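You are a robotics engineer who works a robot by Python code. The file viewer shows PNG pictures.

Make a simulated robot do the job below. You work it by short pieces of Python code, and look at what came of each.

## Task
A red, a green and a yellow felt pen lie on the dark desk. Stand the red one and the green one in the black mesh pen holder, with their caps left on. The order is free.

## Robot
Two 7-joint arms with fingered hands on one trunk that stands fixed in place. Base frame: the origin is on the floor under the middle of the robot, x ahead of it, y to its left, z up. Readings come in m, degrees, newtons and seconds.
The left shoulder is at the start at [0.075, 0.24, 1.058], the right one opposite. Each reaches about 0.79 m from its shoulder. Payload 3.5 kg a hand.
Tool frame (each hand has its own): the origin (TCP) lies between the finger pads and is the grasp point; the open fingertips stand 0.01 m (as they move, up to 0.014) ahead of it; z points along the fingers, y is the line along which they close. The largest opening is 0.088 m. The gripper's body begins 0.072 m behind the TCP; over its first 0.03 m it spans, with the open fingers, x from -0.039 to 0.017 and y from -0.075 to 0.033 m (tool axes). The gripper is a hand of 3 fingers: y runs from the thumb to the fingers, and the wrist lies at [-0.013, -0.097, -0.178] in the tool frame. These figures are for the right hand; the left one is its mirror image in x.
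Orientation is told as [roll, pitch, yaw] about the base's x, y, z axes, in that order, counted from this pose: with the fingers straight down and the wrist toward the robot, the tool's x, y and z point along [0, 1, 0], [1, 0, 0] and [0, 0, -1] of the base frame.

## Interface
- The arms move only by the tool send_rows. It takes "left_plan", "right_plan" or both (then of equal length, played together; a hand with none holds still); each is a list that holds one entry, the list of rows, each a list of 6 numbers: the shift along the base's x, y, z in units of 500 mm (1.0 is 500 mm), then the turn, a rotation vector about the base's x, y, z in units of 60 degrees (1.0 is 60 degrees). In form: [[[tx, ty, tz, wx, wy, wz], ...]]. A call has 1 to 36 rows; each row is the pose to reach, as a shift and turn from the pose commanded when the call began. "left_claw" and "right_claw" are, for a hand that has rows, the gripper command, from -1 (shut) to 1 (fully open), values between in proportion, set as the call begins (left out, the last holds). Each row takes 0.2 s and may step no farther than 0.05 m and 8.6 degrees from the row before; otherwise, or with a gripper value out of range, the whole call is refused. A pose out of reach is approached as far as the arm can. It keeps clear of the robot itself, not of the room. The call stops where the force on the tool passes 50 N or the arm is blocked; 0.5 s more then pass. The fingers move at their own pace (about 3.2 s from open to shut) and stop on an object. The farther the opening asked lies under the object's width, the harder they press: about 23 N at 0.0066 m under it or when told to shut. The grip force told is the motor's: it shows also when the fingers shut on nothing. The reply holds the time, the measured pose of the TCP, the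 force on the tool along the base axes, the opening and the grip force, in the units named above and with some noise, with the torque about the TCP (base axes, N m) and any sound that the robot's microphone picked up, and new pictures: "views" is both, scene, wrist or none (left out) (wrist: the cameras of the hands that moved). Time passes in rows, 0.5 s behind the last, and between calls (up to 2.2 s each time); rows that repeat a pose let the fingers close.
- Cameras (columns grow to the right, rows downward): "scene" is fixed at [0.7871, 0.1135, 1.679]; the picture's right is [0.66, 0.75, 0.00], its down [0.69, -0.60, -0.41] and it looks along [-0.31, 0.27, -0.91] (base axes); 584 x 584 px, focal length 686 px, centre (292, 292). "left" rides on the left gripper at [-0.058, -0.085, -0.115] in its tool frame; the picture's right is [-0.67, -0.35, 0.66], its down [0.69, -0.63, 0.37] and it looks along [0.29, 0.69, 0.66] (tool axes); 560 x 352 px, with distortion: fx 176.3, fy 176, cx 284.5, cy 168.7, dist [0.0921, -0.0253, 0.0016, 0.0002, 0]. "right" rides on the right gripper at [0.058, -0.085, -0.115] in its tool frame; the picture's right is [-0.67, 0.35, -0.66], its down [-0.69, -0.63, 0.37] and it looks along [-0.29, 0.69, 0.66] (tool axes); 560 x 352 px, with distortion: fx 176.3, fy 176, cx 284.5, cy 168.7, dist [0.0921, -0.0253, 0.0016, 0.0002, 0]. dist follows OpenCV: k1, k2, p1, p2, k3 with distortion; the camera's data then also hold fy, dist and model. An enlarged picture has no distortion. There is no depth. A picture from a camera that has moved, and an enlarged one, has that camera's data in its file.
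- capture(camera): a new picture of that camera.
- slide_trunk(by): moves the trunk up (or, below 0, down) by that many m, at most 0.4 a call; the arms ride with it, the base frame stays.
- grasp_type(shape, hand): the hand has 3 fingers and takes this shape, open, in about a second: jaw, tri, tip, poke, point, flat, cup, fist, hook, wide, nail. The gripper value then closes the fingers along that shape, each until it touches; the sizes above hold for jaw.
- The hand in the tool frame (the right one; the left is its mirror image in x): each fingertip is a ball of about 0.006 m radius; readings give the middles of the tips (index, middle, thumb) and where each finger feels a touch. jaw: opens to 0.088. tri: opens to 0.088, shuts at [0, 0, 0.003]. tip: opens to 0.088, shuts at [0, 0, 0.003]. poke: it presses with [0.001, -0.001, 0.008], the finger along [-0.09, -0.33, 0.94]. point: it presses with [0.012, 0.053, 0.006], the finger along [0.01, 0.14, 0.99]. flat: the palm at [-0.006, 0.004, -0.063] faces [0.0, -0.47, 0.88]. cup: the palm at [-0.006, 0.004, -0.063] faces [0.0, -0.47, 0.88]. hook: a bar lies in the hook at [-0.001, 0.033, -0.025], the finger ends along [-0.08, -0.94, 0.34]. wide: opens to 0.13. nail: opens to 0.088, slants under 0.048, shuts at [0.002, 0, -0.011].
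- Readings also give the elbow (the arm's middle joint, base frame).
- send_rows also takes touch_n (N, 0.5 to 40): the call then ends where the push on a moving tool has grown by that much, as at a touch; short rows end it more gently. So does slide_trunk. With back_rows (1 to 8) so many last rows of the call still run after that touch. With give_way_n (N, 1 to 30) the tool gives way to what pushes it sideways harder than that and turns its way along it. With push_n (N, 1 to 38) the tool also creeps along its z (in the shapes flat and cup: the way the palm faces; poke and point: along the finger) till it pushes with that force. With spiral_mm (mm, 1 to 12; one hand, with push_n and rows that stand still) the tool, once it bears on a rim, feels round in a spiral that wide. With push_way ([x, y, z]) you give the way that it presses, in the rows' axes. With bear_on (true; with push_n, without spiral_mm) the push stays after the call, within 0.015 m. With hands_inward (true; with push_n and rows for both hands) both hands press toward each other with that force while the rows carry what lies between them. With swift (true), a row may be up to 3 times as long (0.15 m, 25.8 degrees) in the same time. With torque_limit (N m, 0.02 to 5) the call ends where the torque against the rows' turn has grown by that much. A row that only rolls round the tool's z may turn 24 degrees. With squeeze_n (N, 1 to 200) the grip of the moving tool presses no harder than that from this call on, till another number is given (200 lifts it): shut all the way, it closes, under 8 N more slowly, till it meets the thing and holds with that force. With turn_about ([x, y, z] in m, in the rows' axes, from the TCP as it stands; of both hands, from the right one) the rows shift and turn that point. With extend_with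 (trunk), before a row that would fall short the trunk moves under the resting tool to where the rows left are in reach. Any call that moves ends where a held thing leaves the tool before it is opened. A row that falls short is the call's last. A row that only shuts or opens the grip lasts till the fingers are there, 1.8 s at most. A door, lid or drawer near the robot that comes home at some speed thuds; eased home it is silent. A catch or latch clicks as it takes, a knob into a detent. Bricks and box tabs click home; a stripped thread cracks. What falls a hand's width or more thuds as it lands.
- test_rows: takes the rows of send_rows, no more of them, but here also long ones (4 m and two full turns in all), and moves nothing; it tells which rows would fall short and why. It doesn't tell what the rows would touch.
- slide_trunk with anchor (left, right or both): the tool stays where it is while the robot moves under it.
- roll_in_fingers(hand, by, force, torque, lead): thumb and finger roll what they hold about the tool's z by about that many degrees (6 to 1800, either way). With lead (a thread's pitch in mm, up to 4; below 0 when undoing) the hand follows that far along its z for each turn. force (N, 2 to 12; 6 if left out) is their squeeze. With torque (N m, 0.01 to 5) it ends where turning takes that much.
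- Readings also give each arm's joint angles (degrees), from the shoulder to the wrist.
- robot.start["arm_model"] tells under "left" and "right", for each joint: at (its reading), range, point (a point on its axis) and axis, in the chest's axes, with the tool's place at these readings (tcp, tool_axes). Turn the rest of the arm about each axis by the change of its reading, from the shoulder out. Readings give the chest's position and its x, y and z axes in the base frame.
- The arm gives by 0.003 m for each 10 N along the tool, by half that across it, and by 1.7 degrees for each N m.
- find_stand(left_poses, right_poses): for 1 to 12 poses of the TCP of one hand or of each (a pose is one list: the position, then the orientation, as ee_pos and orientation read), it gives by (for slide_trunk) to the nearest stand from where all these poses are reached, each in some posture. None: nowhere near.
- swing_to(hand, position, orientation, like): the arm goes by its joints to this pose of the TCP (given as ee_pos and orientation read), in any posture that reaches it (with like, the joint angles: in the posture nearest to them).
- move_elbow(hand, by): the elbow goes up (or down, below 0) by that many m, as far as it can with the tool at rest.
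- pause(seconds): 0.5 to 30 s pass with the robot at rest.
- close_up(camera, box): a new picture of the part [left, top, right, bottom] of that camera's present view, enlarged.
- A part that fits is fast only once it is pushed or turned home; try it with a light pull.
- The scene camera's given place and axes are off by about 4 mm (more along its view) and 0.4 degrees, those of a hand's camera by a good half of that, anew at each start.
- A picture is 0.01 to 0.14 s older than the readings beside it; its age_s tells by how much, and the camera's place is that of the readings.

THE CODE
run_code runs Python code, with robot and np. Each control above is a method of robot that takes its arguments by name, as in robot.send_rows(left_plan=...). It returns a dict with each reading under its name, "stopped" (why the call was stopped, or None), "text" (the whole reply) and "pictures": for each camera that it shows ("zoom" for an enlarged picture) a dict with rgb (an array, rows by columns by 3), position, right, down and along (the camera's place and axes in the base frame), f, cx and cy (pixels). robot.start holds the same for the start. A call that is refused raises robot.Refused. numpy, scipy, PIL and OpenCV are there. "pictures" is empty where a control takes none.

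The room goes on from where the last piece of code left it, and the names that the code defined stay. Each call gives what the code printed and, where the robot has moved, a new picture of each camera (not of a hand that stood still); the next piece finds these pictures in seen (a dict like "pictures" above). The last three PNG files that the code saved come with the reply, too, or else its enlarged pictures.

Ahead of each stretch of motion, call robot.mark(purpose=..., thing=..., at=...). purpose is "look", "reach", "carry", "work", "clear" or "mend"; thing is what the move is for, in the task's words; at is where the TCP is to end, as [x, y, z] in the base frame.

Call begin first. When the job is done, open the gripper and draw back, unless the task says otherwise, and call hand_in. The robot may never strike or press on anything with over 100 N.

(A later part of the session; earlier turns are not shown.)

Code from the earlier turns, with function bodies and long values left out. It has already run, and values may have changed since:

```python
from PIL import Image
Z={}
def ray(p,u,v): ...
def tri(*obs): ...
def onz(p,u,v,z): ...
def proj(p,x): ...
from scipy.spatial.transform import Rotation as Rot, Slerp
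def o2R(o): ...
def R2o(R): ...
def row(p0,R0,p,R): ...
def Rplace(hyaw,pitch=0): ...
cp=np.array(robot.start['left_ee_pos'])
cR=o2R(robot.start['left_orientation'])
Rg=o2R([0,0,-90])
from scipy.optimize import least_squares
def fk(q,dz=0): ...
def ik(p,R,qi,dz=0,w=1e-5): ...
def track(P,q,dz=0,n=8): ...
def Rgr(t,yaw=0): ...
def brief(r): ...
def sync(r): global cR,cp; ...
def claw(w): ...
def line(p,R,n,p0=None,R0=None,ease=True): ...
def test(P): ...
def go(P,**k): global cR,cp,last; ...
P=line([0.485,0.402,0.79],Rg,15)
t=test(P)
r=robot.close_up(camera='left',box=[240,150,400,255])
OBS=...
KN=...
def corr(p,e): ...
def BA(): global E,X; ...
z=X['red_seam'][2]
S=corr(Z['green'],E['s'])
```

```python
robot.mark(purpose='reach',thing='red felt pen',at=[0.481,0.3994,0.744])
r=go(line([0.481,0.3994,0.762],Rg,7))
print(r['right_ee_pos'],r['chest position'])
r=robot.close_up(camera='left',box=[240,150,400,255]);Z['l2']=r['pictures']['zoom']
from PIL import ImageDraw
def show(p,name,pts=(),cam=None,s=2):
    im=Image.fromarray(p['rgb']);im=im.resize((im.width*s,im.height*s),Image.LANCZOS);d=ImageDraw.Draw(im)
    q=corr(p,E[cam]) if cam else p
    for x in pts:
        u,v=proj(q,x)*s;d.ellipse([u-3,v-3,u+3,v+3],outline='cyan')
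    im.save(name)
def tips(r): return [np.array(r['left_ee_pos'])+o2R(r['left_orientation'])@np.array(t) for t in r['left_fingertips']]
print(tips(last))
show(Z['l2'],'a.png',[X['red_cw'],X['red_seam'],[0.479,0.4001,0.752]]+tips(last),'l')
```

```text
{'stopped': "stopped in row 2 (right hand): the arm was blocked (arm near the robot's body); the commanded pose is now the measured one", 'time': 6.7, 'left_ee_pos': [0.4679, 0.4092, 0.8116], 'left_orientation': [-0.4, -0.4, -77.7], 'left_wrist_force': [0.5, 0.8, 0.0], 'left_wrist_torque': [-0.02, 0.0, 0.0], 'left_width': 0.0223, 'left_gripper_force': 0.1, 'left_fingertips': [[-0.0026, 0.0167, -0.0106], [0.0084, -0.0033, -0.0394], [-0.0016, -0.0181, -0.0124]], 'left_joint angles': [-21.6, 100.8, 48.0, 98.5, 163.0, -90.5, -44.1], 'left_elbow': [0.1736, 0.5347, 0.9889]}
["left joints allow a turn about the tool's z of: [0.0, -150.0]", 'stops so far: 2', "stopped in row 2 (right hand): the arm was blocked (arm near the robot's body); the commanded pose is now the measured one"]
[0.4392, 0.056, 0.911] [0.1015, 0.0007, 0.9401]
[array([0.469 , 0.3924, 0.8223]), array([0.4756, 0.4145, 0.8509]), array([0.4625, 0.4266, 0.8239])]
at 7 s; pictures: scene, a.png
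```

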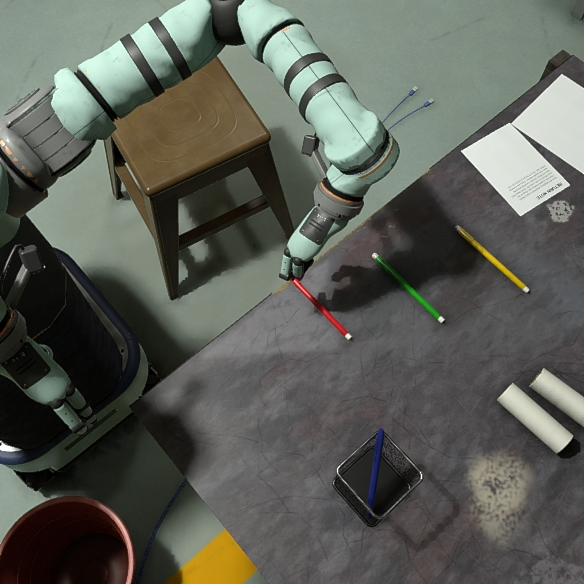

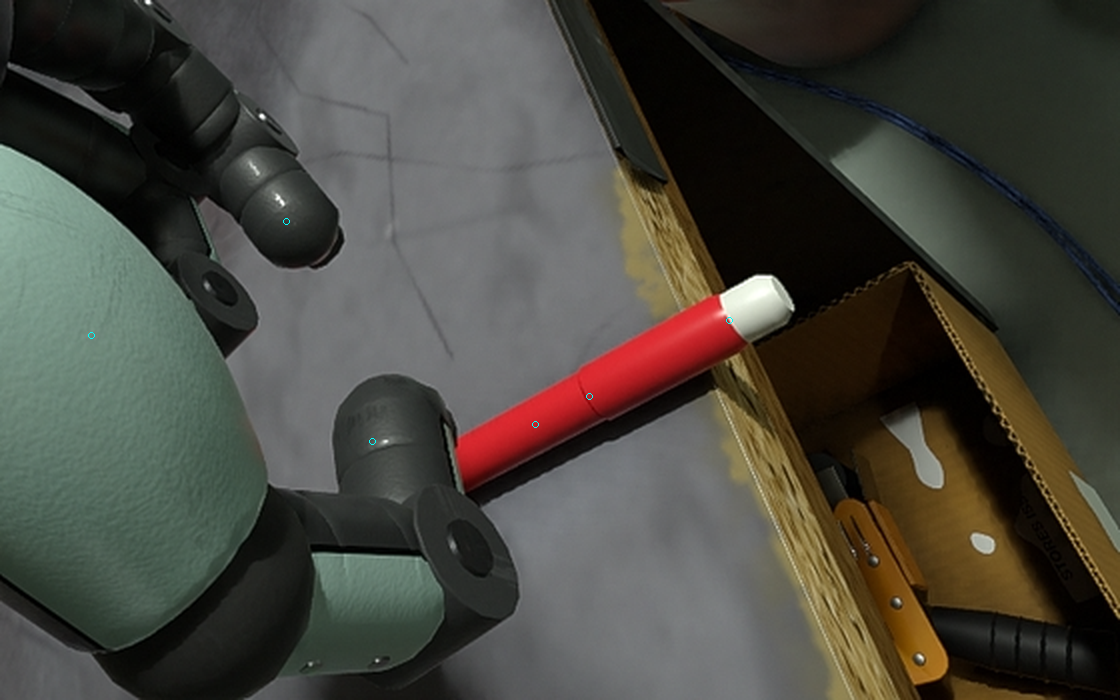

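```python
for d in ([0.06,-0.12,0.02],[0.08,0,0],[0,-0.12,0],[0.05,-0.2,0.0]):
    rows=[[float(v) for v in list(np.array(d)*s/0.5)+[0,0,0]] for s in np.linspace(0,1,7)[1:]]
    print(d,robot.test_rows(right_plan=[rows])['text'])
r=robot.close_up(camera='left',box=[120,0,560,200]);show(r['pictures']['zoom'],'a.png')
r=robot.close_up(camera='scene',box=[0,180,260,440]);show(r['pictures']['zoom'],'b.png',s=1)
```

```text
[0.06, -0.12, 0.02] every row is in reach
right fingertips at the last pose, as now bent (base frame): [[0.547, -0.06, 0.923], [0.548, -0.074, 0.922], [0.449, -0.065, 0.938]]
[0.08, 0, 0] every row is in reach
right fingertips at the last pose, as now bent (base frame): [[0.567, 0.06, 0.903], [0.568, 0.046, 0.902], [0.469, 0.055, 0.918]]
[0, -0.12, 0] right hand would fall short: row 2, 3, 4, 5, 6 (row 2: the arm would meet the robot's body; short by 0.01 m and 0.0 degrees; another posture of the arm reaches the last pose; with extend_with the robot looks for a place from which the rows are in reach)
right fingertips at the last pose, as now bent (base frame): [[0.487, -0.06, 0.903], [0.488, -0.074, 0.902], [0.389, -0.065, 0.918]]
[0.05, -0.2, 0.0] every row is in reach
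right fingertips at the last pose, as now bent (base frame): [[0.537, -0.14, 0.903], [0.538, -0.154, 0.902], [0.439, -0.145, 0.918]]
at 7 s; pictures: scene, a.png, b.png
```

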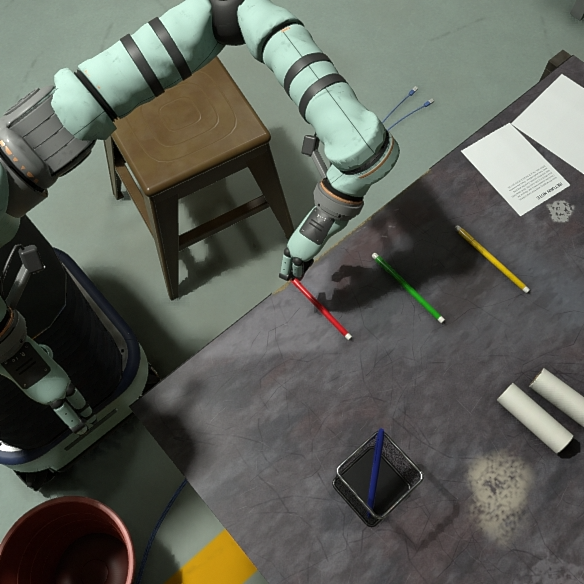

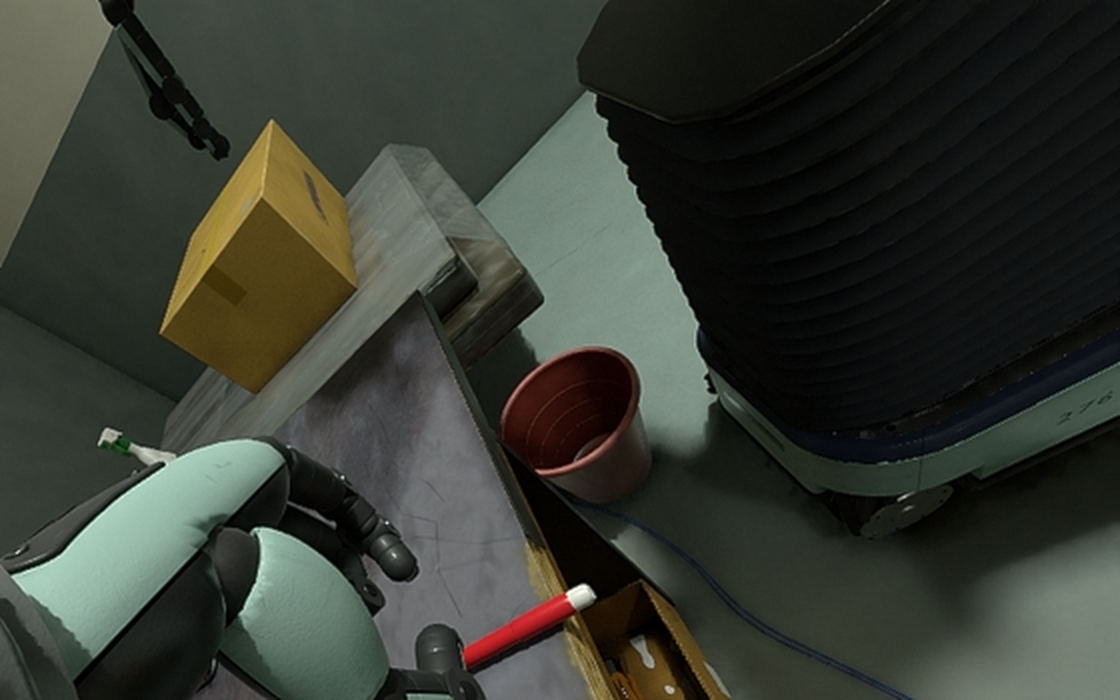

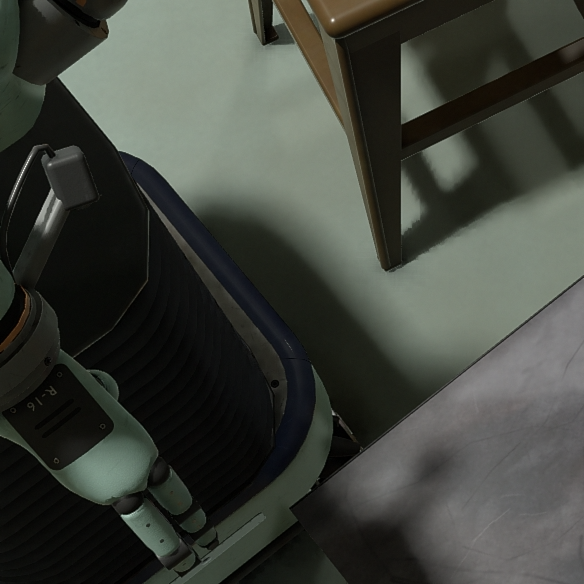

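```python
robot.mark(purpose='mend',thing='idle right arm, too near the body',at=[0.499,0.056,0.911])
rows=[[float(0.06*s/0.5),0,0,0,0,0] for s in (0.2,0.5,0.8,1.0)]
r=robot.send_rows(right_plan=[rows]);print(r['text'])
if not r['stopped']:
    sync(r)
    robot.mark(purpose='reach',thing='red felt pen',at=[0.481,0.3994,0.744])
    r=go(line([0.481,0.3994,0.762],Rg,7))
    r=robot.close_up(camera='left',box=[240,150,400,255]);Z['l2']=r['pictures']['zoom']
    print(tips(last))
    show(Z['l2'],'a.png',[X['red_cw'],X['red_seam'],[0.479,0.4001,0.752]]+tips(last),'l')
```

```text
time: 8.7
left_ee_pos: [0.468, 0.4092, 0.8114]
left_orientation: [-0.5, -0.4, -77.7]
left_wrist_force: [-0.5, 0.2, 1.1]
left_wrist_torque: [0.02, 0.01, -0.02]
left_width: 0.0223
left_gripper_force: 0.0
left_shape: nail
left_fingertips: [[-0.0026, 0.0167, -0.0106], [0.0084, -0.0033, -0.0394], [-0.0016, -0.0181, -0.0124]]
left_joint angles: [-21.6, 100.8, 48.0, 98.5, 163.0, -90.5, -44.1]
left_elbow: [0.1736, 0.5347, 0.9889]
right_ee_pos: [0.4993, 0.0572, 0.9117]
right_orientation: [0.0, 7.9, 0.1]
right_wrist_force: [-0.4, 0.0, 0.0]
right_wrist_torque: [0.02, -0.03, -0.01]
right_width: 0.0874
right_gripper_force: 0.2
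right_shape: jaw
right_fingertips: [[0.0048, 0.0487, 0.0016], [-0.0093, 0.0493, 0.0035], [-0.0002, -0.0503, 0.0018]]
right_joint angles: [151.6, 40.5, -90.6, 104.1, -112.0, 96.7, -114.6]
right_elbow: [0.3942, -0.242, 1.1396]
right joints allow a turn about the tool's z of: [80.0, -60.0]
trunk travel left (down, up): [-0.045, 0.41]
chest position: [0.1017, 0.0006, 0.94]
chest axes: [[0.9035, -0.0008, -0.4285], [0.0, 1.0, -0.0018], [0.4285, 0.0017, 0.9035]]
stops so far: 2
{'stopped': None, 'time': 11.3, 'left_ee_pos': [0.4792, 0.3984, 0.7645], 'left_orientation': [0.2, 0.3, -90.0], 'left_wrist_force': [-0.7, 0.0, 0.5], 'left_wrist_torque': [0.04, -0.02, -0.01], 'left_width': 0.0223, 'left_gripper_force': 0.1, 'left_fingertips': [[-0.0026, 0.0167, -0.0106], [0.0084, -0.0033, -0.0394], [-0.0016, -0.0181, -0.0124]], 'left_joint angles': [19.3, 100.5, 2.6, 97.7, 162.2, -92.4, -54.7], 'left_elbow': [0.2059, 0.5331, 0.9711]}
["left joints allow a turn about the tool's z of: [10.0, -170.0]", 'stops so far: 2']
[array([0.4766, 0.3816, 0.775 ]), array([0.4875, 0.4015, 0.8039]), array([0.4776, 0.4164, 0.777 ])]
at 11 s; pictures: scene, right, left, a.png
```

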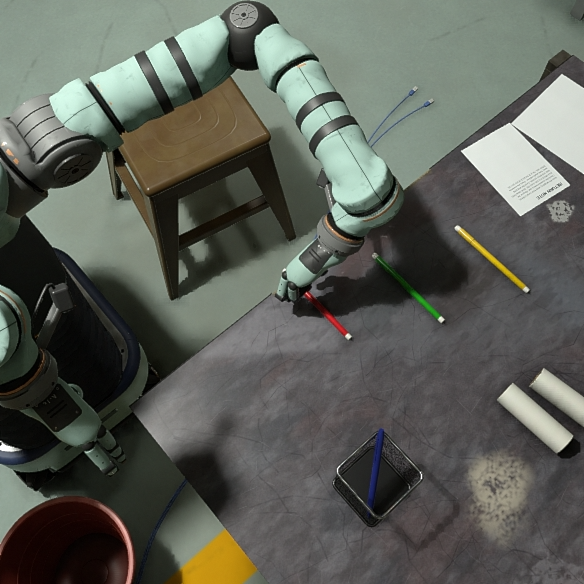

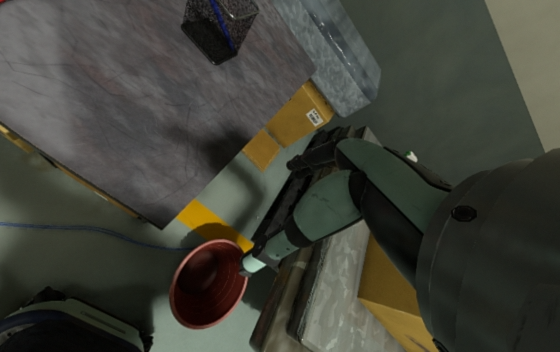

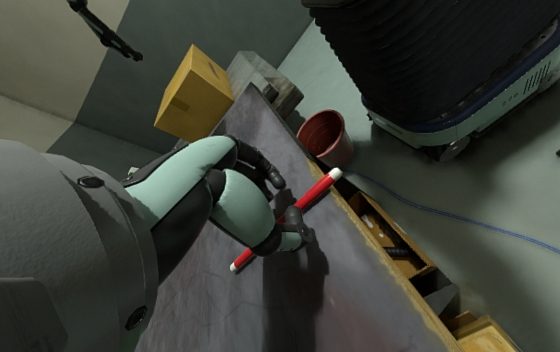

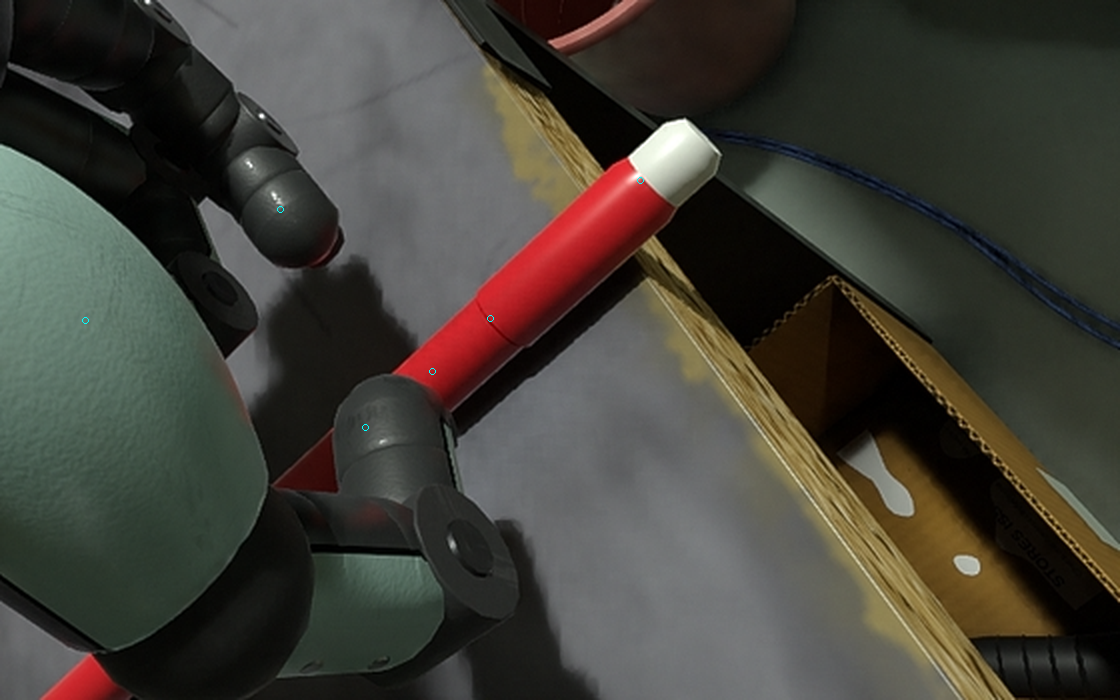

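```python
r=go(line([0.481,0.3994,0.738],Rg,8,ease=False),touch_n=2.5,left_claw=claw(0.018))
print(tips(last))
r=robot.close_up(camera='left',box=[240,150,400,255]);Z['l3']=r['pictures']['zoom']
show(Z['l3'],'a.png',[X['red_cw'],X['red_seam'],[0.479,0.4001,0.752]]+tips(last),'l')
```

```text
{'stopped': "stopped in row 8 (left hand): the force on the tool changed by as much as was asked; the commanded pose now lies on the row's line, as far along as the tool got", 'time': 13.5, 'left_ee_pos': [0.481, 0.3973, 0.7465], 'left_orientation': [0.2, 0.2, -90.0], 'left_wrist_force': [-0.1, 1.3, 1.9], 'left_wrist_torque': [-0.03, 0.02, 0.01], 'left_width': 0.0173, 'left_gripper_force': 0.0, 'left_fingertips': [[-0.0016, 0.0136, -0.01], [0.0067, -0.0031, -0.04], [-0.0024, -0.0161, -0.0109]], 'left_joint angles': [21.9, 95.3, 1.3, 98.0, 157.5, -94.0, -52.3], 'left_elbow': [0.2019, 0.5331, 0.9407]}
['left_touch: [[-0.0041, 0.0114, -0.0038], -, -]', "left joints allow a turn about the tool's z of: [20.0, -170.0]", 'stops so far: 2', "stopped in row 8 (left hand): the force on the tool changed by as much as was asked; the commanded pose now lies on the row's line, as far along as the tool got"]
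[array([0.4794, 0.3837, 0.7564]), array([0.4876, 0.4003, 0.7865]), array([0.4786, 0.4134, 0.7574])]
at 13 s; pictures: scene, left, a.png
```

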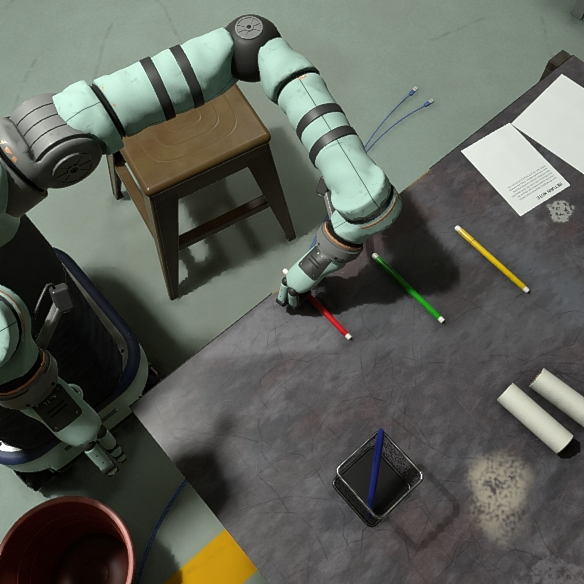

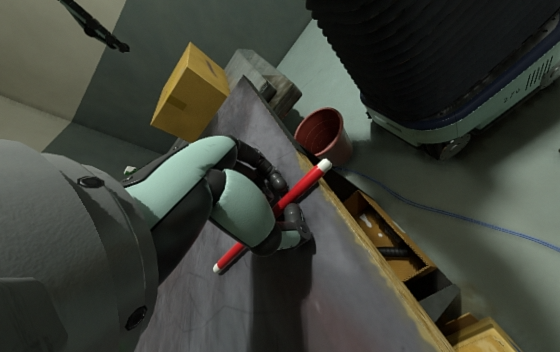

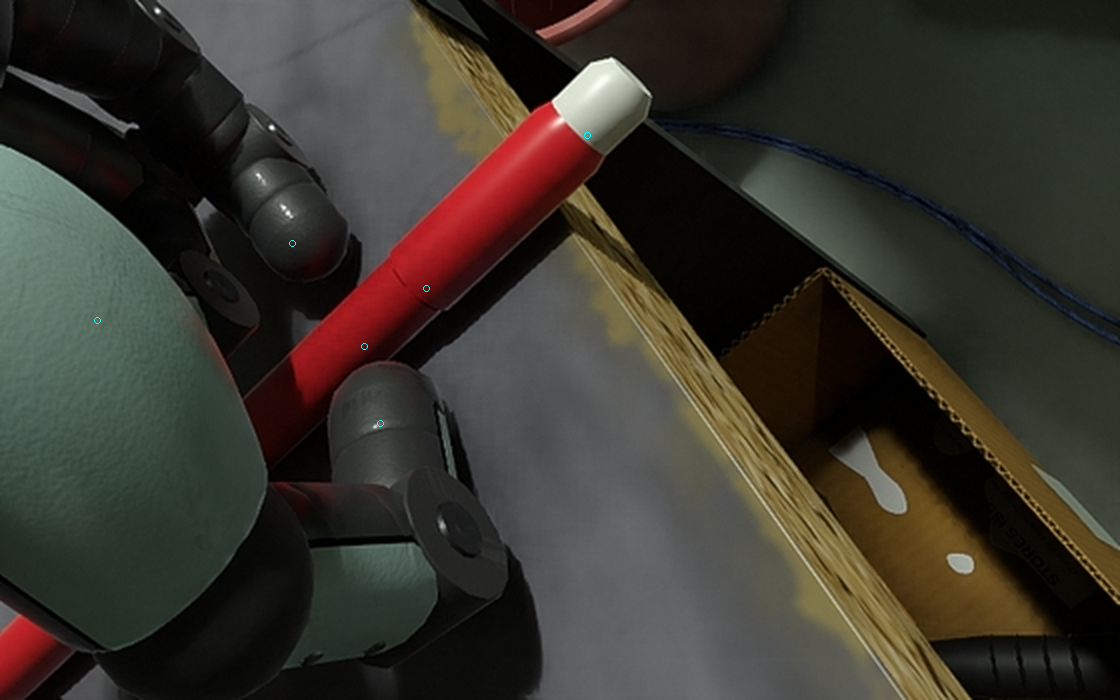

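```python
r=go([(cp,cR)]*8,left_claw=-1,squeeze_n=5,push_n=3)
print(tips(last))
r=robot.close_up(camera='left',box=[240,150,400,255]);Z['l4']=r['pictures']['zoom']
show(Z['l4'],'a.png',tips(last),'l')
```

```text
{'stopped': None, 'time': 16.4, 'left_ee_pos': [0.4818, 0.3972, 0.7452], 'left_orientation': [0.2, 0.2, -90.0], 'left_wrist_force': [0.9, -0.3, 3.0], 'left_wrist_torque': [-0.01, 0.03, 0.01], 'left_width': 0.0054, 'left_gripper_force': 5.0, 'left_fingertips': [[-0.0041, 0.0067, -0.0117], [0.007, -0.0031, -0.0469], [-0.0023, -0.0098, -0.0117]], 'left_joint angles': [21.6, 95.2, 1.5, 98.1, 157.3, -93.8, -52.4], 'left_elbow': [0.2019, 0.5331, 0.9407]}
['left_mean force: [0.45, -0.1, 2.71]', 'left_touch: [[-0.0036, 0.0046, -0.0083], -, [-0.0018, -0.0051, -0.0099]]', "left joints allow a turn about the tool's z of: [20.0, -170.0]", 'stops so far: 2']
[array([0.4777, 0.3905, 0.7569]), array([0.4886, 0.4001, 0.7921]), array([0.4795, 0.407 , 0.7569])]
at 16 s; pictures: scene, left, a.png
```

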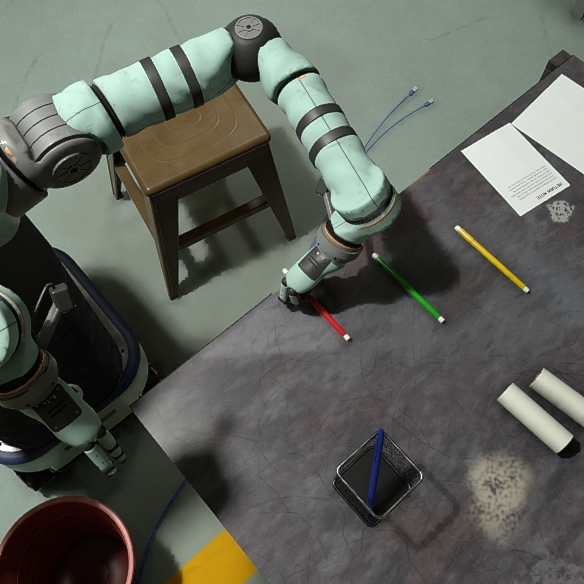

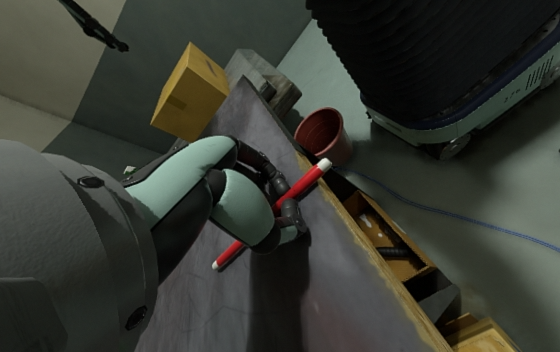

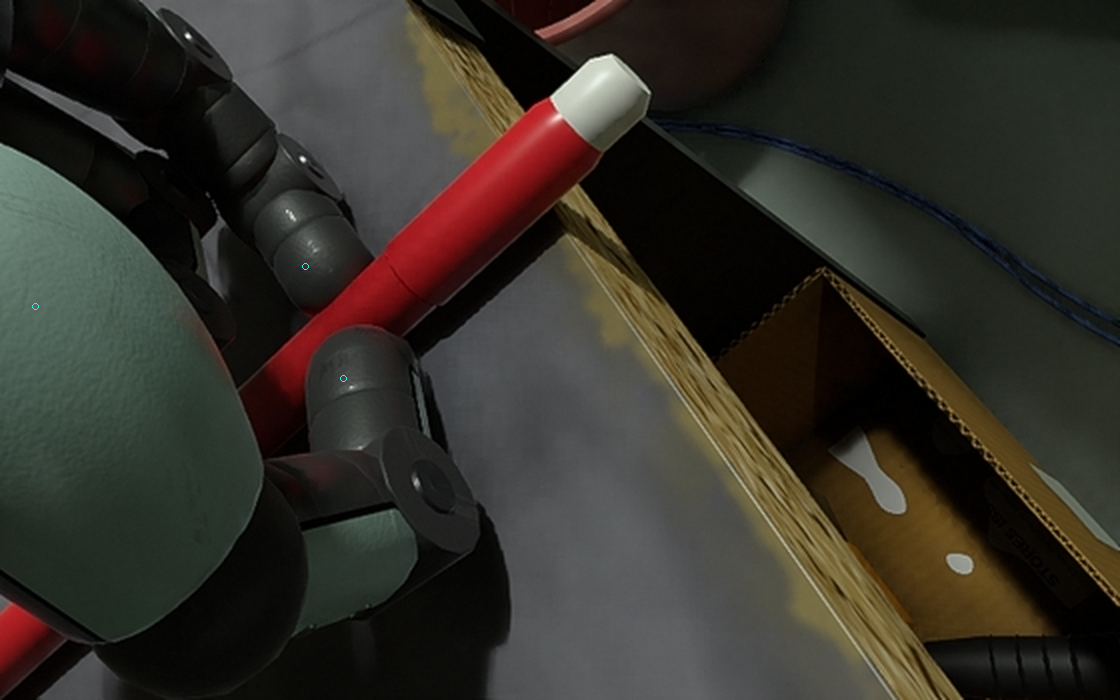

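```python
robot.mark(purpose='carry',thing='red felt pen',at=[0.75,0.28,0.87])
r=go(line(cp+[0,0,0.056],cR,7,ease=False))
print(tips(last))
r=robot.close_up(camera='left',box=[180,140,380,300]);Z['l5']=r['pictures']['zoom']
show(Z['l5'],'a.png',tips(last),'l')
r=robot.close_up(camera='scene',box=[255,240,375,360]);Z['s5']=r['pictures']['zoom']
show(Z['s5'],'b.png',tips(last),'s',s=1)
```

```text
{'stopped': None, 'time': 18.2, 'left_ee_pos': [0.4807, 0.3975, 0.7991], 'left_orientation': [0.2, 0.3, -90.0], 'left_wrist_force': [-0.7, 0.4, -0.3], 'left_wrist_torque': [0.0, 0.0, -0.02], 'left_width': 0.004, 'left_gripper_force': 4.9, 'left_fingertips': [[-0.0038, 0.0063, -0.0105], [0.0069, -0.0029, -0.0479], [-0.0025, -0.0108, -0.0121]], 'left_joint angles': [21.6, 97.7, 8.9, 96.8, 163.7, -101.9, -45.0], 'left_elbow': [0.2018, 0.5352, 0.9581]}
['left_touch: [[-0.0031, 0.0018, -0.0087], -, [-0.0031, -0.0056, -0.0102]]', "left joints allow a turn about the tool's z of: [0.0, -170.0]", 'stops so far: 2']
[array([0.4769, 0.3911, 0.8096]), array([0.4874, 0.4001, 0.847 ]), array([0.4782, 0.4082, 0.8112])]
at 18 s; pictures: scene, left, a.png, b.png
```

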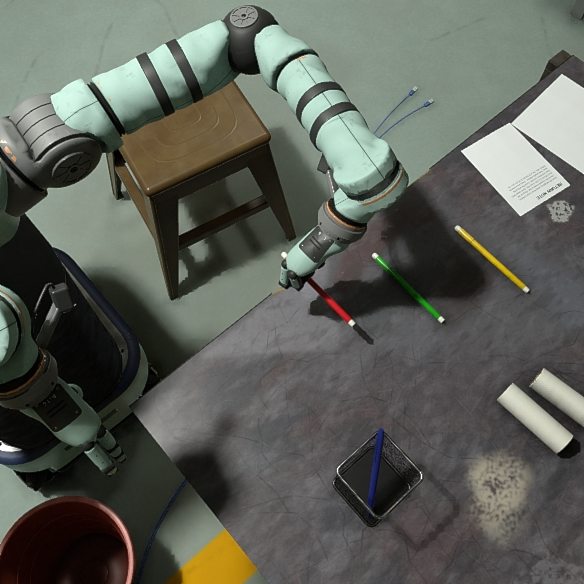

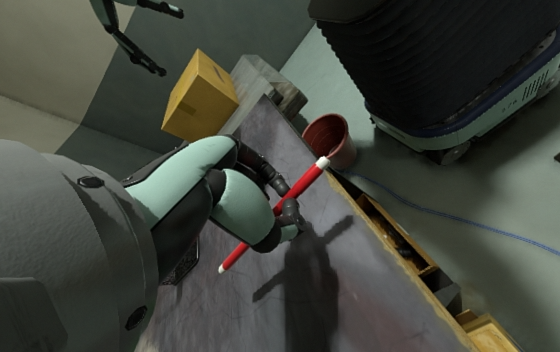

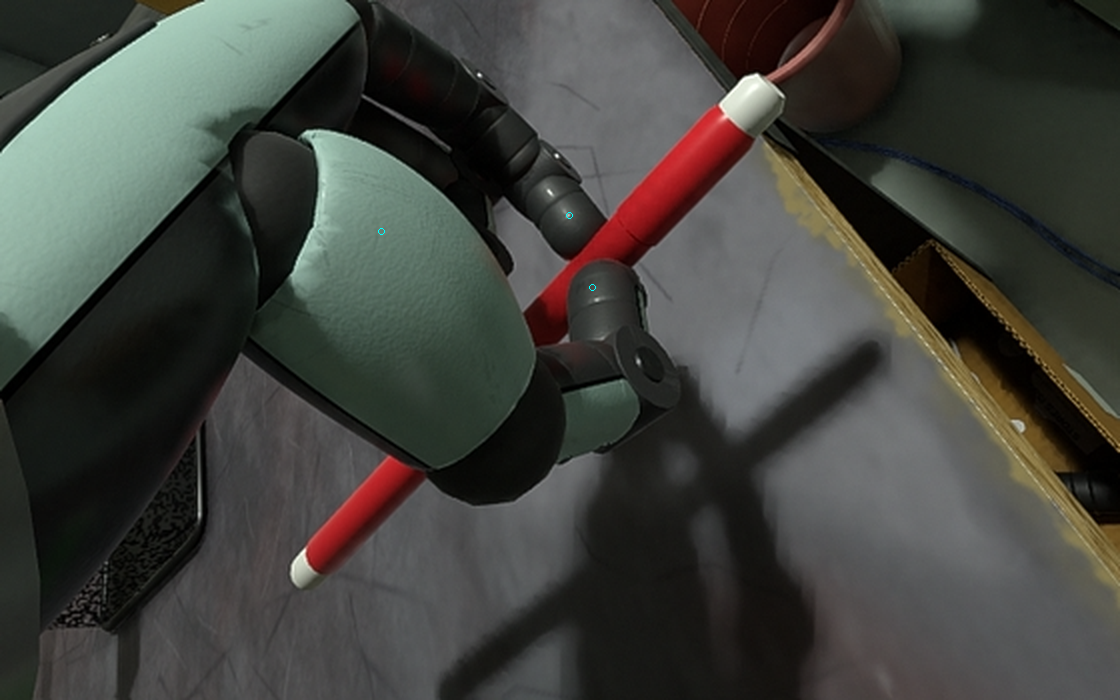

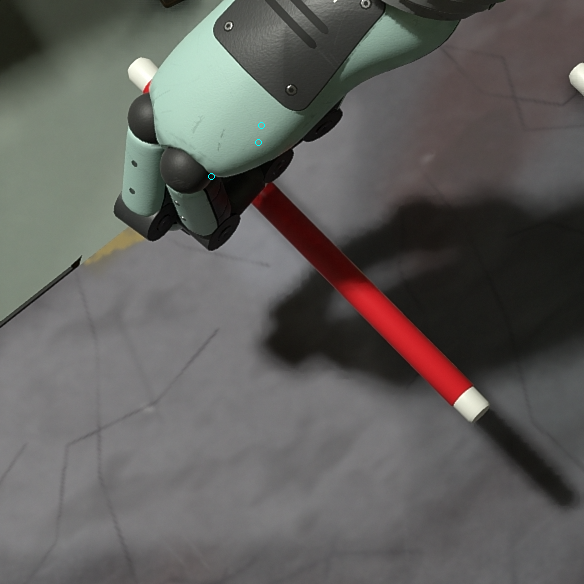

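```python
def C(k,c): return corr(Z[k],E[c])
def totool(x,r=None):
    r=r or last;return o2R(r['left_orientation']).T@(x-np.array(r['left_ee_pos']))
a=tri((C('s5','s'),463,396),(C('l5','l'),315/2,561/2));print(a,totool(a[0]))
b=tri((C('s5','s'),152,83),(C('l5','l'),738/2,121/2));print(b,totool(b[0]),np.linalg.norm(a[0]-b[0]))
ax=totool(a[0])-totool(b[0]);ax/=np.linalg.norm(ax);print(ax)
pend=totool(a[0])+ax*0.0076;print(pend)
chP=np.array(last['chest position']);chR=np.array(last['chest axes']).T
q=np.array(last['left_joint angles']);print(fk(q)[0])
for hy in (-30,-45,-60,-90):
    P=[([0.62,0.34,0.93],Slerp([0,1],Rot.from_matrix([cR,Rplace(hy,20)]))(0.5).as_matrix()),([0.76,0.28,0.97],Rplace(hy,20)),([0.76,0.28,0.86],Rplace(hy,20))]
    print(hy,test(P).split('\n')[0]);track(P,q)
```

```text
(array([0.574 , 0.4028, 0.8018]), [0.0014, 0.0014]) [ 0.0933 -0.0053 -0.0024]
(array([0.4412, 0.3995, 0.8062]), [0.0004, 0.0004]) [-0.0395 -0.0021 -0.0072] 0.13290473030745928
[ 0.999  -0.0247  0.0366]
[ 0.1009 -0.0055 -0.0021]
[0.4793 0.397  0.8036]
-30 every row is in reach
[0.62 0.34 0.93] [ 37.  93.   4.  94. 148. -50.   1.] 0.0003 elbow [0.23 0.53 0.94] j6 [0.5  0.49 1.01]
[0.76 0.28 0.97] [ 76.  62. -19. 102.  48. -85. 149.] 0.0013 elbow [0.37 0.44 0.87] j6 [0.56 0.28 1.02]
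[0.76 0.28 0.86] [ 62.  59. -21. 103.  32. -73. 153.] 0.0 elbow [0.35 0.44 0.82] j6 [0.56 0.28 0.91]
-45 every row is in reach
[0.62 0.34 0.93] [ 50.  87.  -2.  87. 150. -67.   6.] 0.0004 elbow [0.26 0.52 0.92] j6 [0.53 0.5  1.02]
[0.76 0.28 0.97] [ 76.  74. -26.  98.  60. -58. 133.] 0.0006 elbow [0.35 0.47 0.91] j6 [0.57 0.33 1.02]
[0.76 0.28 0.86] [ 62.  68. -25.  99.  42. -48. 137.] 0.0 elbow [0.33 0.47 0.85] j6 [0.57 0.33 0.91]
-60 every row is in reach
[0.62 0.34 0.93] [ 60.  81.  -5.  79. 153. -85.  10.] 0.0006 elbow [0.29 0.51 0.91] j6 [0.56 0.51 1.03]
[0.76 0.28 0.97] [ 79.  78. -32.  88.  86. -41.  99.] 0.0003 elbow [0.34 0.48 0.93] j6 [0.59 0.38 1.02]
[0.76 0.28 0.86] [ 66.  74. -32.  90.  72. -27.  99.] 0.0 elbow [0.32 0.48 0.88] j6 [0.59 0.38 0.91]
-90 left hand would fall short: row 1 (row 1: joint 5 at its end (1 is at the shoulder); short by 0.151 m and 42.0 degrees; another posture of the arm reaches the last pose; with extend_with the robot looks for a place from which the rows are in reach)
[0.62 0.34 0.93] [  78.   65.   -0.   61.  157. -126.   26.] 0.0059 elbow [0.37 0.45 0.9 ] j6 [0.61 0.51 1.04]
[0.76 0.28 0.97] [ 86.  56.  -7.  52. 126. -84.  51.] 0.0 elbow [0.41 0.41 0.9 ] j6 [0.66 0.45 1.02]
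[0.76 0.28 0.86] [ 74.  51.  -3.  55. 125. -77.  40.] 0.0 elbow [0.39 0.41 0.84] j6 [0.66 0.45 0.91]
at 18 s; pictures: scene
```

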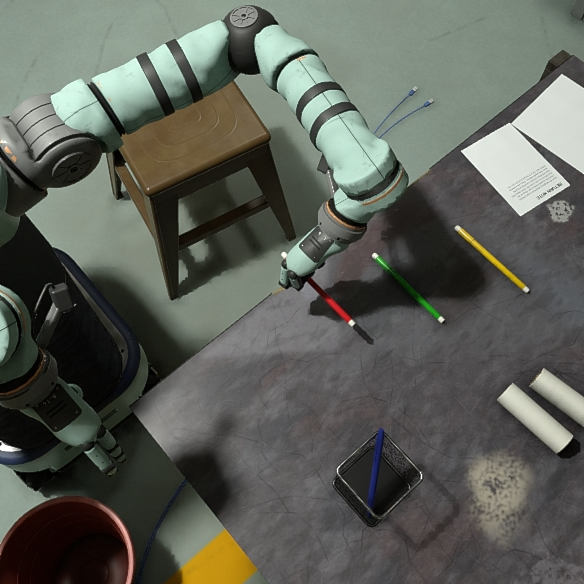

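```python
bb=tri((C('holder','s'),238,500),(C('r_holder','r'),311,243),(C('l_holder','l'),327.5,164));print(bb)
blue0=bb[0]+[0,0,0.002];blue1=X['bluetop']+[0,0,0.002]
def segd(a0,a1,b0,b1):
    s=np.linspace(0,1,80)[:,None];A=a0+(a1-a0)*s;B=b0+(b1-b0)*s
    return np.linalg.norm(A[:,None]-B[None],axis=2).min()
def Rpen(ax,hy,az,L):
    # tool orientation with the pen axis (tool coords, toward free end) leaning L deg, top toward azimuth az
    d=-np.array([np.sin(np.radians(L))*np.cos(np.radians(az)),np.sin(np.radians(L))*np.sin(np.radians(az)),np.cos(np.radians(L))])
    h=np.array([np.cos(np.radians(hy)),np.sin(np.radians(hy)),0])
    def fr(a,b):
        b=b-a*(a@b);b/=np.linalg.norm(b);return np.array([a,np.cross(b,a),b]).T
    return fr(d,h)@fr(ax,np.array([0,0,1.])).T,d
R1,d=Rpen(ax,-52,-57,20)
end=np.array([0.763,0.293,0.765]);tcp=end-R1@pend
print('tcp',tcp,'pinch',tcp+R1@[-0.003,-0.002,-0.007],'rim cross',end-d*(0.848-end[2])/-d[2],'blue dist',segd(end+d*0.013,end-d*0.147,blue0,blue1),'bluetop tool',R1.T@(blue1+[0,0,0.003]-tcp))
def carry(R1,endh,pend,n=22,arc=0.035):
    sl=Slerp([0,1],Rot.from_matrix([cR,R1]));e0=cp+cR@pend;P=[]
    for s in np.linspace(0,1,n+1)[1:]:
        s=min(1,0.4*s+0.6*(3*s*s-2*s**3));R=sl(s).as_matrix()
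        e=e0+(endh-e0)*s+np.array([0,0,arc*np.sin(np.pi*s)])
        P.append((e-R@pend,R))
    return P
P=carry(R1,np.array([0.763,0.293,0.872]),pend,n=26)
for p,R in P[::2]: print(p,p+R@pend)
print(test(P+[(tcp,R1)]))
_=track(P[1::3]+[(tcp,R1)],q,n=3)
```

```text
(array([0.7775, 0.2482, 0.7537]), [0.0005, 0.0008, 0.0003])
tcp [0.7876 0.2617 0.8579] pinch [0.7825 0.2646 0.8632] rim cross [0.7795 0.2677 0.848 ] blue dist 0.01808594408529091 bluetop tool [ 0.0308 -0.0246 -0.0815]
[0.4853 0.3918 0.8056] [0.5859 0.4007 0.8069]
[0.4957 0.3768 0.8183] [0.595  0.3952 0.8158]
[0.5109 0.3577 0.8358] [0.607  0.3879 0.8273]
[0.5314 0.3363 0.8568] [0.6214 0.3791 0.8402]
[0.5569 0.3146 0.8798] [0.6376 0.3693 0.8531]
[0.5869 0.2947 0.9028] [0.6549 0.3588 0.8643]
[0.62   0.2783 0.9235] [0.6728 0.3479 0.8728]
[0.6543 0.2664 0.9404] [0.6908 0.3369 0.8779]
[0.688  0.2592 0.9525] [0.7081 0.3264 0.8798]
[0.7189 0.2563 0.9601] [0.7243 0.3166 0.8792]
[0.7456 0.2565 0.9639] [0.7387 0.3078 0.8772]
[0.7669 0.2583 0.9652] [0.7507 0.3005 0.8748]
[0.7822 0.2607 0.9651] [0.7598 0.295  0.8727]
every row is in reach
left fingertips at the last pose, as now bent (base frame): [[0.785, 0.273, 0.863], [0.755, 0.298, 0.867], [0.772, 0.264, 0.862]]
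[0.49  0.385 0.811] [  29.   93.    6.   96.  163. -104.  -37.] 0.0001 elbow [0.22 0.53 0.94] j6 [0.5  0.49 0.98]
[0.511 0.358 0.836] [ 37.  91.   2.  95. 163. -98. -26.] 0.0001 elbow [0.23 0.53 0.93] j6 [0.51 0.49 0.99]
[0.544 0.325 0.868] [ 45.  90.  -3.  94. 160. -87. -15.] 0.0 elbow [0.25 0.53 0.93] j6 [0.52 0.47 1.  ]
[0.587 0.295 0.903] [ 53.  88.  -8.  94. 153. -72.  -2.] 0.0 elbow [0.26 0.52 0.93] j6 [0.53 0.46 1.01]
[0.637 0.272 0.933] [ 62.  86. -16.  94. 140. -55.  14.] 0.0001 elbow [0.28 0.51 0.93] j6 [0.54 0.43 1.02]
[0.688 0.259 0.953] [ 72.  85. -28.  94. 122. -40.  38.] 0.0001 elbow [0.3  0.5  0.94] j6 [0.56 0.4  1.02]
[0.733 0.256 0.962] [ 81.  83. -37.  93.  95. -34.  73.] 0.0002 elbow [0.32 0.49 0.94] j6 [0.58 0.37 1.02]
[0.767 0.258 0.965] [ 83.  77. -38.  91.  74. -40. 103.] 0.0002 elbow [0.35 0.47 0.93] j6 [0.59 0.35 1.02]
[0.788 0.262 0.965] [ 85.  73. -37.  88.  65. -46. 117.] 0.0001 elbow [0.36 0.46 0.93] j6 [0.61 0.34 1.01]
[0.788 0.262 0.858] [ 71.  68. -34.  89.  48. -36. 122.] 0.0001 elbow [0.35 0.46 0.87] j6 [0.61 0.34 0.91]
at 18 s; pictures: scene
```

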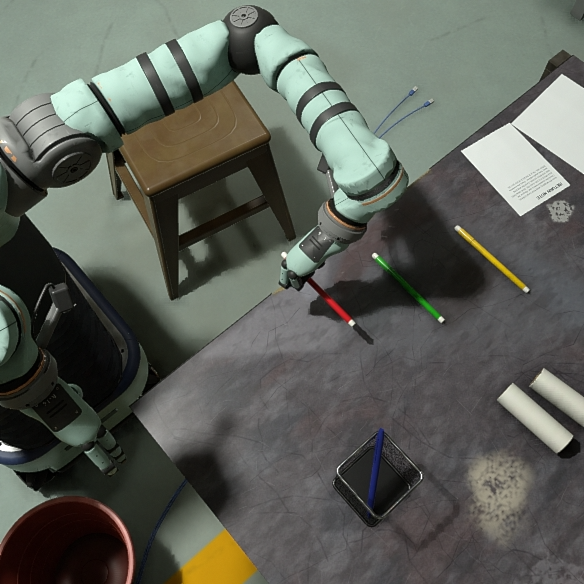

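```python
R1,d=Rpen(ax,-48,-53,21)
robot.mark(purpose='carry',thing='red felt pen',at=[0.787,0.264,0.858])
P=carry(R1,np.array([0.760,0.294,0.872]),pend,n=28,arc=0.048)
t=test(P);print(t)
if t.startswith('every'):
    r=go(P)
    pe=np.array(last['left_ee_pos'])+o2R(last['left_orientation'])@pend;print(pe,cp)
    r=robot.close_up(camera='left',box=[150,140,380,330]);Z['l6']=r['pictures']['zoom']
    rim=[X[k] for k in ('h_nr','h_fr','h_fl','bluetop')]
    show(Z['l6'],'a.png',[pe]+rim,'l')
    r=robot.close_up(camera='scene',box=[290,370,470,550]);Z['s6']=r['pictures']['zoom']
    show(Z['s6'],'b.png',[pe]+rim,'s',s=2)
```

```text
every row is in reach
left fingertips at the last pose, as now bent (base frame): [[0.785, 0.274, 0.969], [0.753, 0.297, 0.974], [0.772, 0.264, 0.969]]
{'stopped': None, 'time': 24.8, 'left_ee_pos': [0.7865, 0.2638, 0.9606], 'left_orientation': [-67.0, -3.1, 41.6], 'left_wrist_force': [0.7, -0.6, 0.3], 'left_wrist_torque': [0.01, 0.02, 0.02], 'left_width': 0.0035, 'left_gripper_force': 5.1, 'left_fingertips': [[-0.0038, 0.0063, -0.0105], [0.0069, -0.0029, -0.0479], [-0.0021, -0.0097, -0.0109]], 'left_joint angles': [82.1, 69.7, -30.2, 91.1, 60.5, -55.7, 123.4], 'left_elbow': [0.3635, 0.4568, 0.908]}
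['left_touch: [[-0.0027, 0.0025, -0.0095], -, [-0.0019, -0.0064, -0.0099]]', "left joints allow a turn about the tool's z of: [120.0, -70.0]", 'stops so far: 2']
[0.7587 0.2944 0.8684] [0.7877 0.2632 0.9642]
at 25 s; pictures: scene, left, a.png, b.png
```

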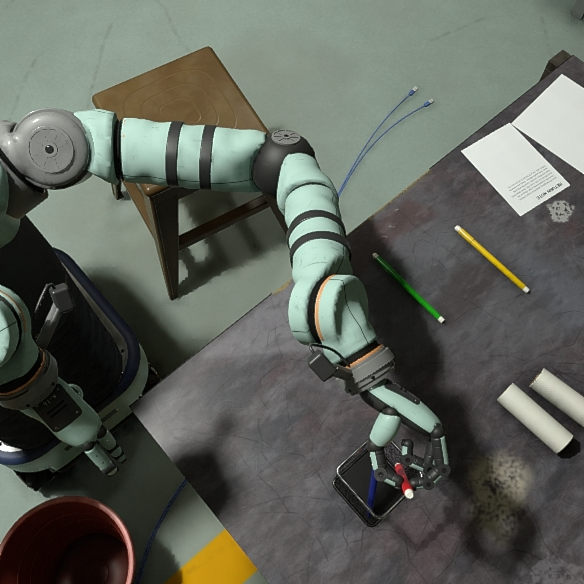

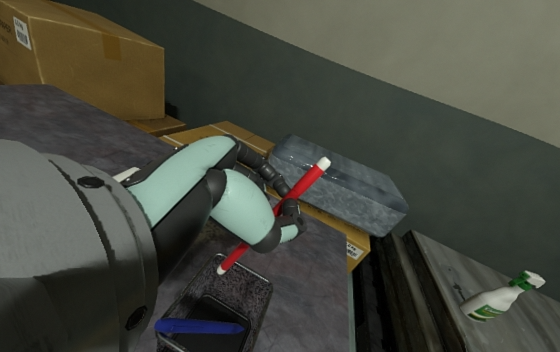

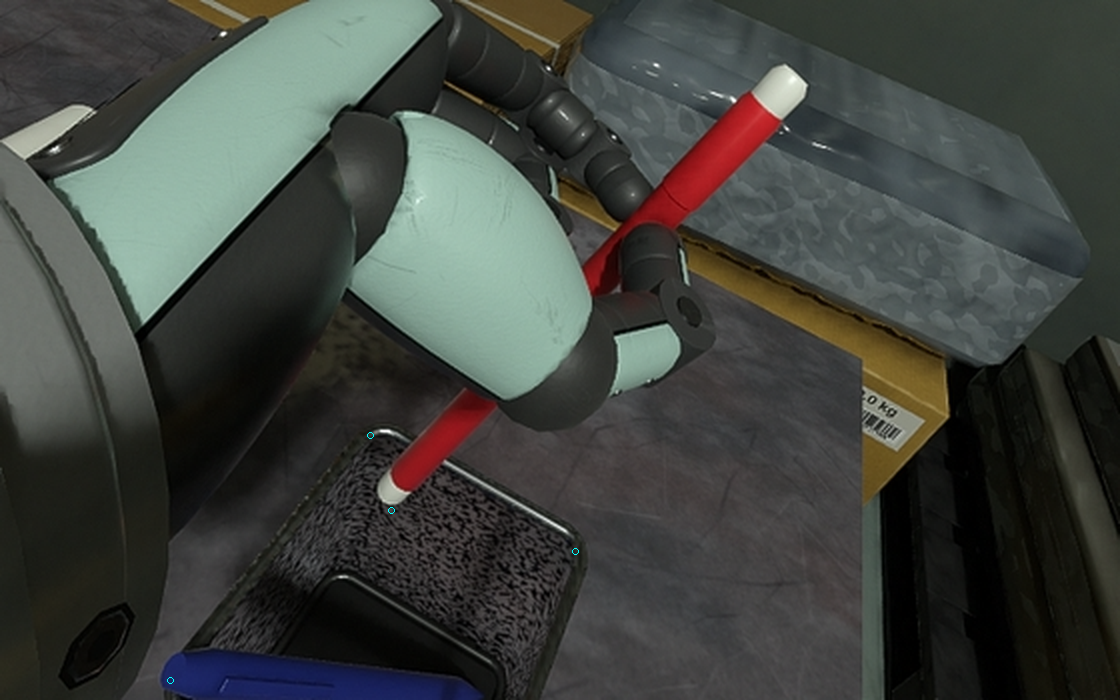

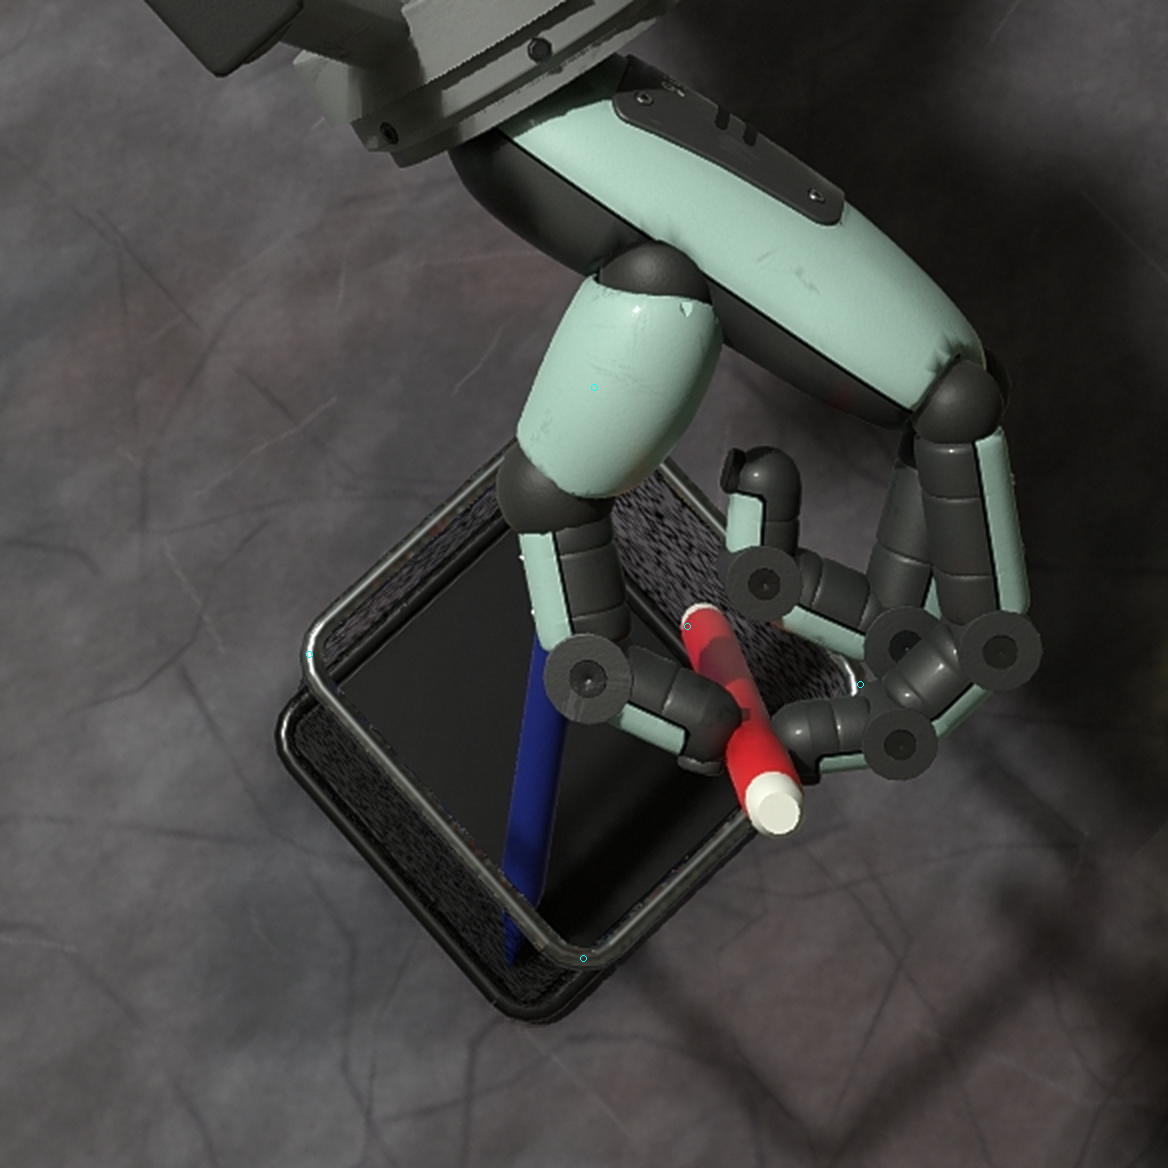

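```python
OBS['h_fl'].append(('l6','l',380/2,433/2));OBS['h_fr'].append(('l6','l',580/2,545/2));OBS['bluetop'].append(('l6','l',177/2,668/2))
OBS['p_ew']=[('s6','s',706/2,630/2),('l6','l',399/2,483/2)]
OBS['p_cw']=[('s6','s',773/2,797/2),('l6','l',767/2,105/2)]
BA()
c=Z['l6'];print(c['position'],np.array(last['left_ee_pos'])+o2R(last['left_orientation'])@[-0.058,-0.085,-0.115])
a=totool(X['p_ew']);b=totool(X['p_cw']);print(a,b,np.linalg.norm(a-b))
dd=X['p_ew']-X['p_cw'];dd/=np.linalg.norm(dd);e=X['p_ew']+dd*0.0076;print(dd,e)
for sh in ([0,0,-0.104],[-0.003,-0.002,-0.104]):
    e2=e+sh;t2=np.array(last['left_ee_pos'])+sh;Rm=o2R(last['left_orientation'])
    print(e2,'rim cross',e2-dd*(0.846-e2[2])/-dd[2],'blue',segd(e2+dd*0.012,e2-dd*0.147,blue0,X['bluetop']),'bluetop tool',Rm.T@(X['bluetop']+[0,0,0.003]-t2),'mid finger low',t2+Rm@[0.016,0.003,-0.022],t2+Rm@[0.02,0.028,-0.02])
```

```text
cost 12.206872658865473 {'s': array([ 0.0004, -0.0004, -0.0113, -0.0031, -0.0037,  0.005 ]), 'l': array([ 0.0007, -0.0002, -0.0008,  0.0018, -0.0009, -0.0002]), 'r': array([-0.0014,  0.0001, -0.001 ,  0.0008, -0.0038, -0.0015])}
red_cw [0.442  0.4004 0.752 ] [0.0007 0.0007 0.0019]
red_seam [0.4686 0.4003 0.7517] [0.0007 0.0007 0.0018]
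red_ew [0.5744 0.4001 0.7521] [0.0008 0.0009 0.0023]
gr_cw [0.5127 0.5208 0.7525] [0.0008 0.0012 0.0025]
gr_ew [0.645  0.5207 0.7514] [0.0009 0.0012 0.0025]
sc1 [0.4938 0.3194 0.7472] [0.0008 0.0008 0.0017]
sc2 [0.5013 0.3474 0.7471] [0.0008 0.0008 0.0017]
sc3 [0.4949 0.3785 0.7471] [0.0008 0.0007 0.0017]
h_nr [0.7164 0.2433 0.8443] [0.0012 0.0008 0.0021]
h_fr [0.7889 0.2439 0.8434] [0.0015 0.0007 0.0021]
h_fl [0.788  0.3163 0.8436] [0.0014 0.0007 0.0021]
bluetop [0.7163 0.316  0.8533] [0.0011 0.0007 0.0021]
h_base [0.7155 0.2435 0.7519] [0.0012 0.0009 0.0025]
p_ew [0.7629 0.2959 0.8715] [0.0013 0.0008 0.0025]
p_cw [0.7914 0.257  1.0006] [0.0015 0.0007 0.0011]
[0.6648 0.2673 1.0549] [0.6638 0.2661 1.0542]
[ 0.0976 -0.0012 -0.0017] [-0.04    0.0013 -0.0079] 0.13779937903982856
[-0.2068  0.2828 -0.9366] [0.7613 0.2981 0.8644]
[0.7613 0.2981 0.7604] rim cross [0.7802 0.2722 0.846 ] blue 0.02009412856218546 bluetop tool [ 0.0329 -0.0178 -0.0791] mid finger low [0.7714 0.2858 0.8506] [0.7904 0.3024 0.8475]
[0.7583 0.2961 0.7604] rim cross [0.7772 0.2702 0.846 ] blue 0.016518534058146624 bluetop tool [ 0.0328 -0.0142 -0.0786] mid finger low [0.7684 0.2838 0.8506] [0.7874 0.3004 0.8475]
at 25 s; pictures: none, as the robot has not moved
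```

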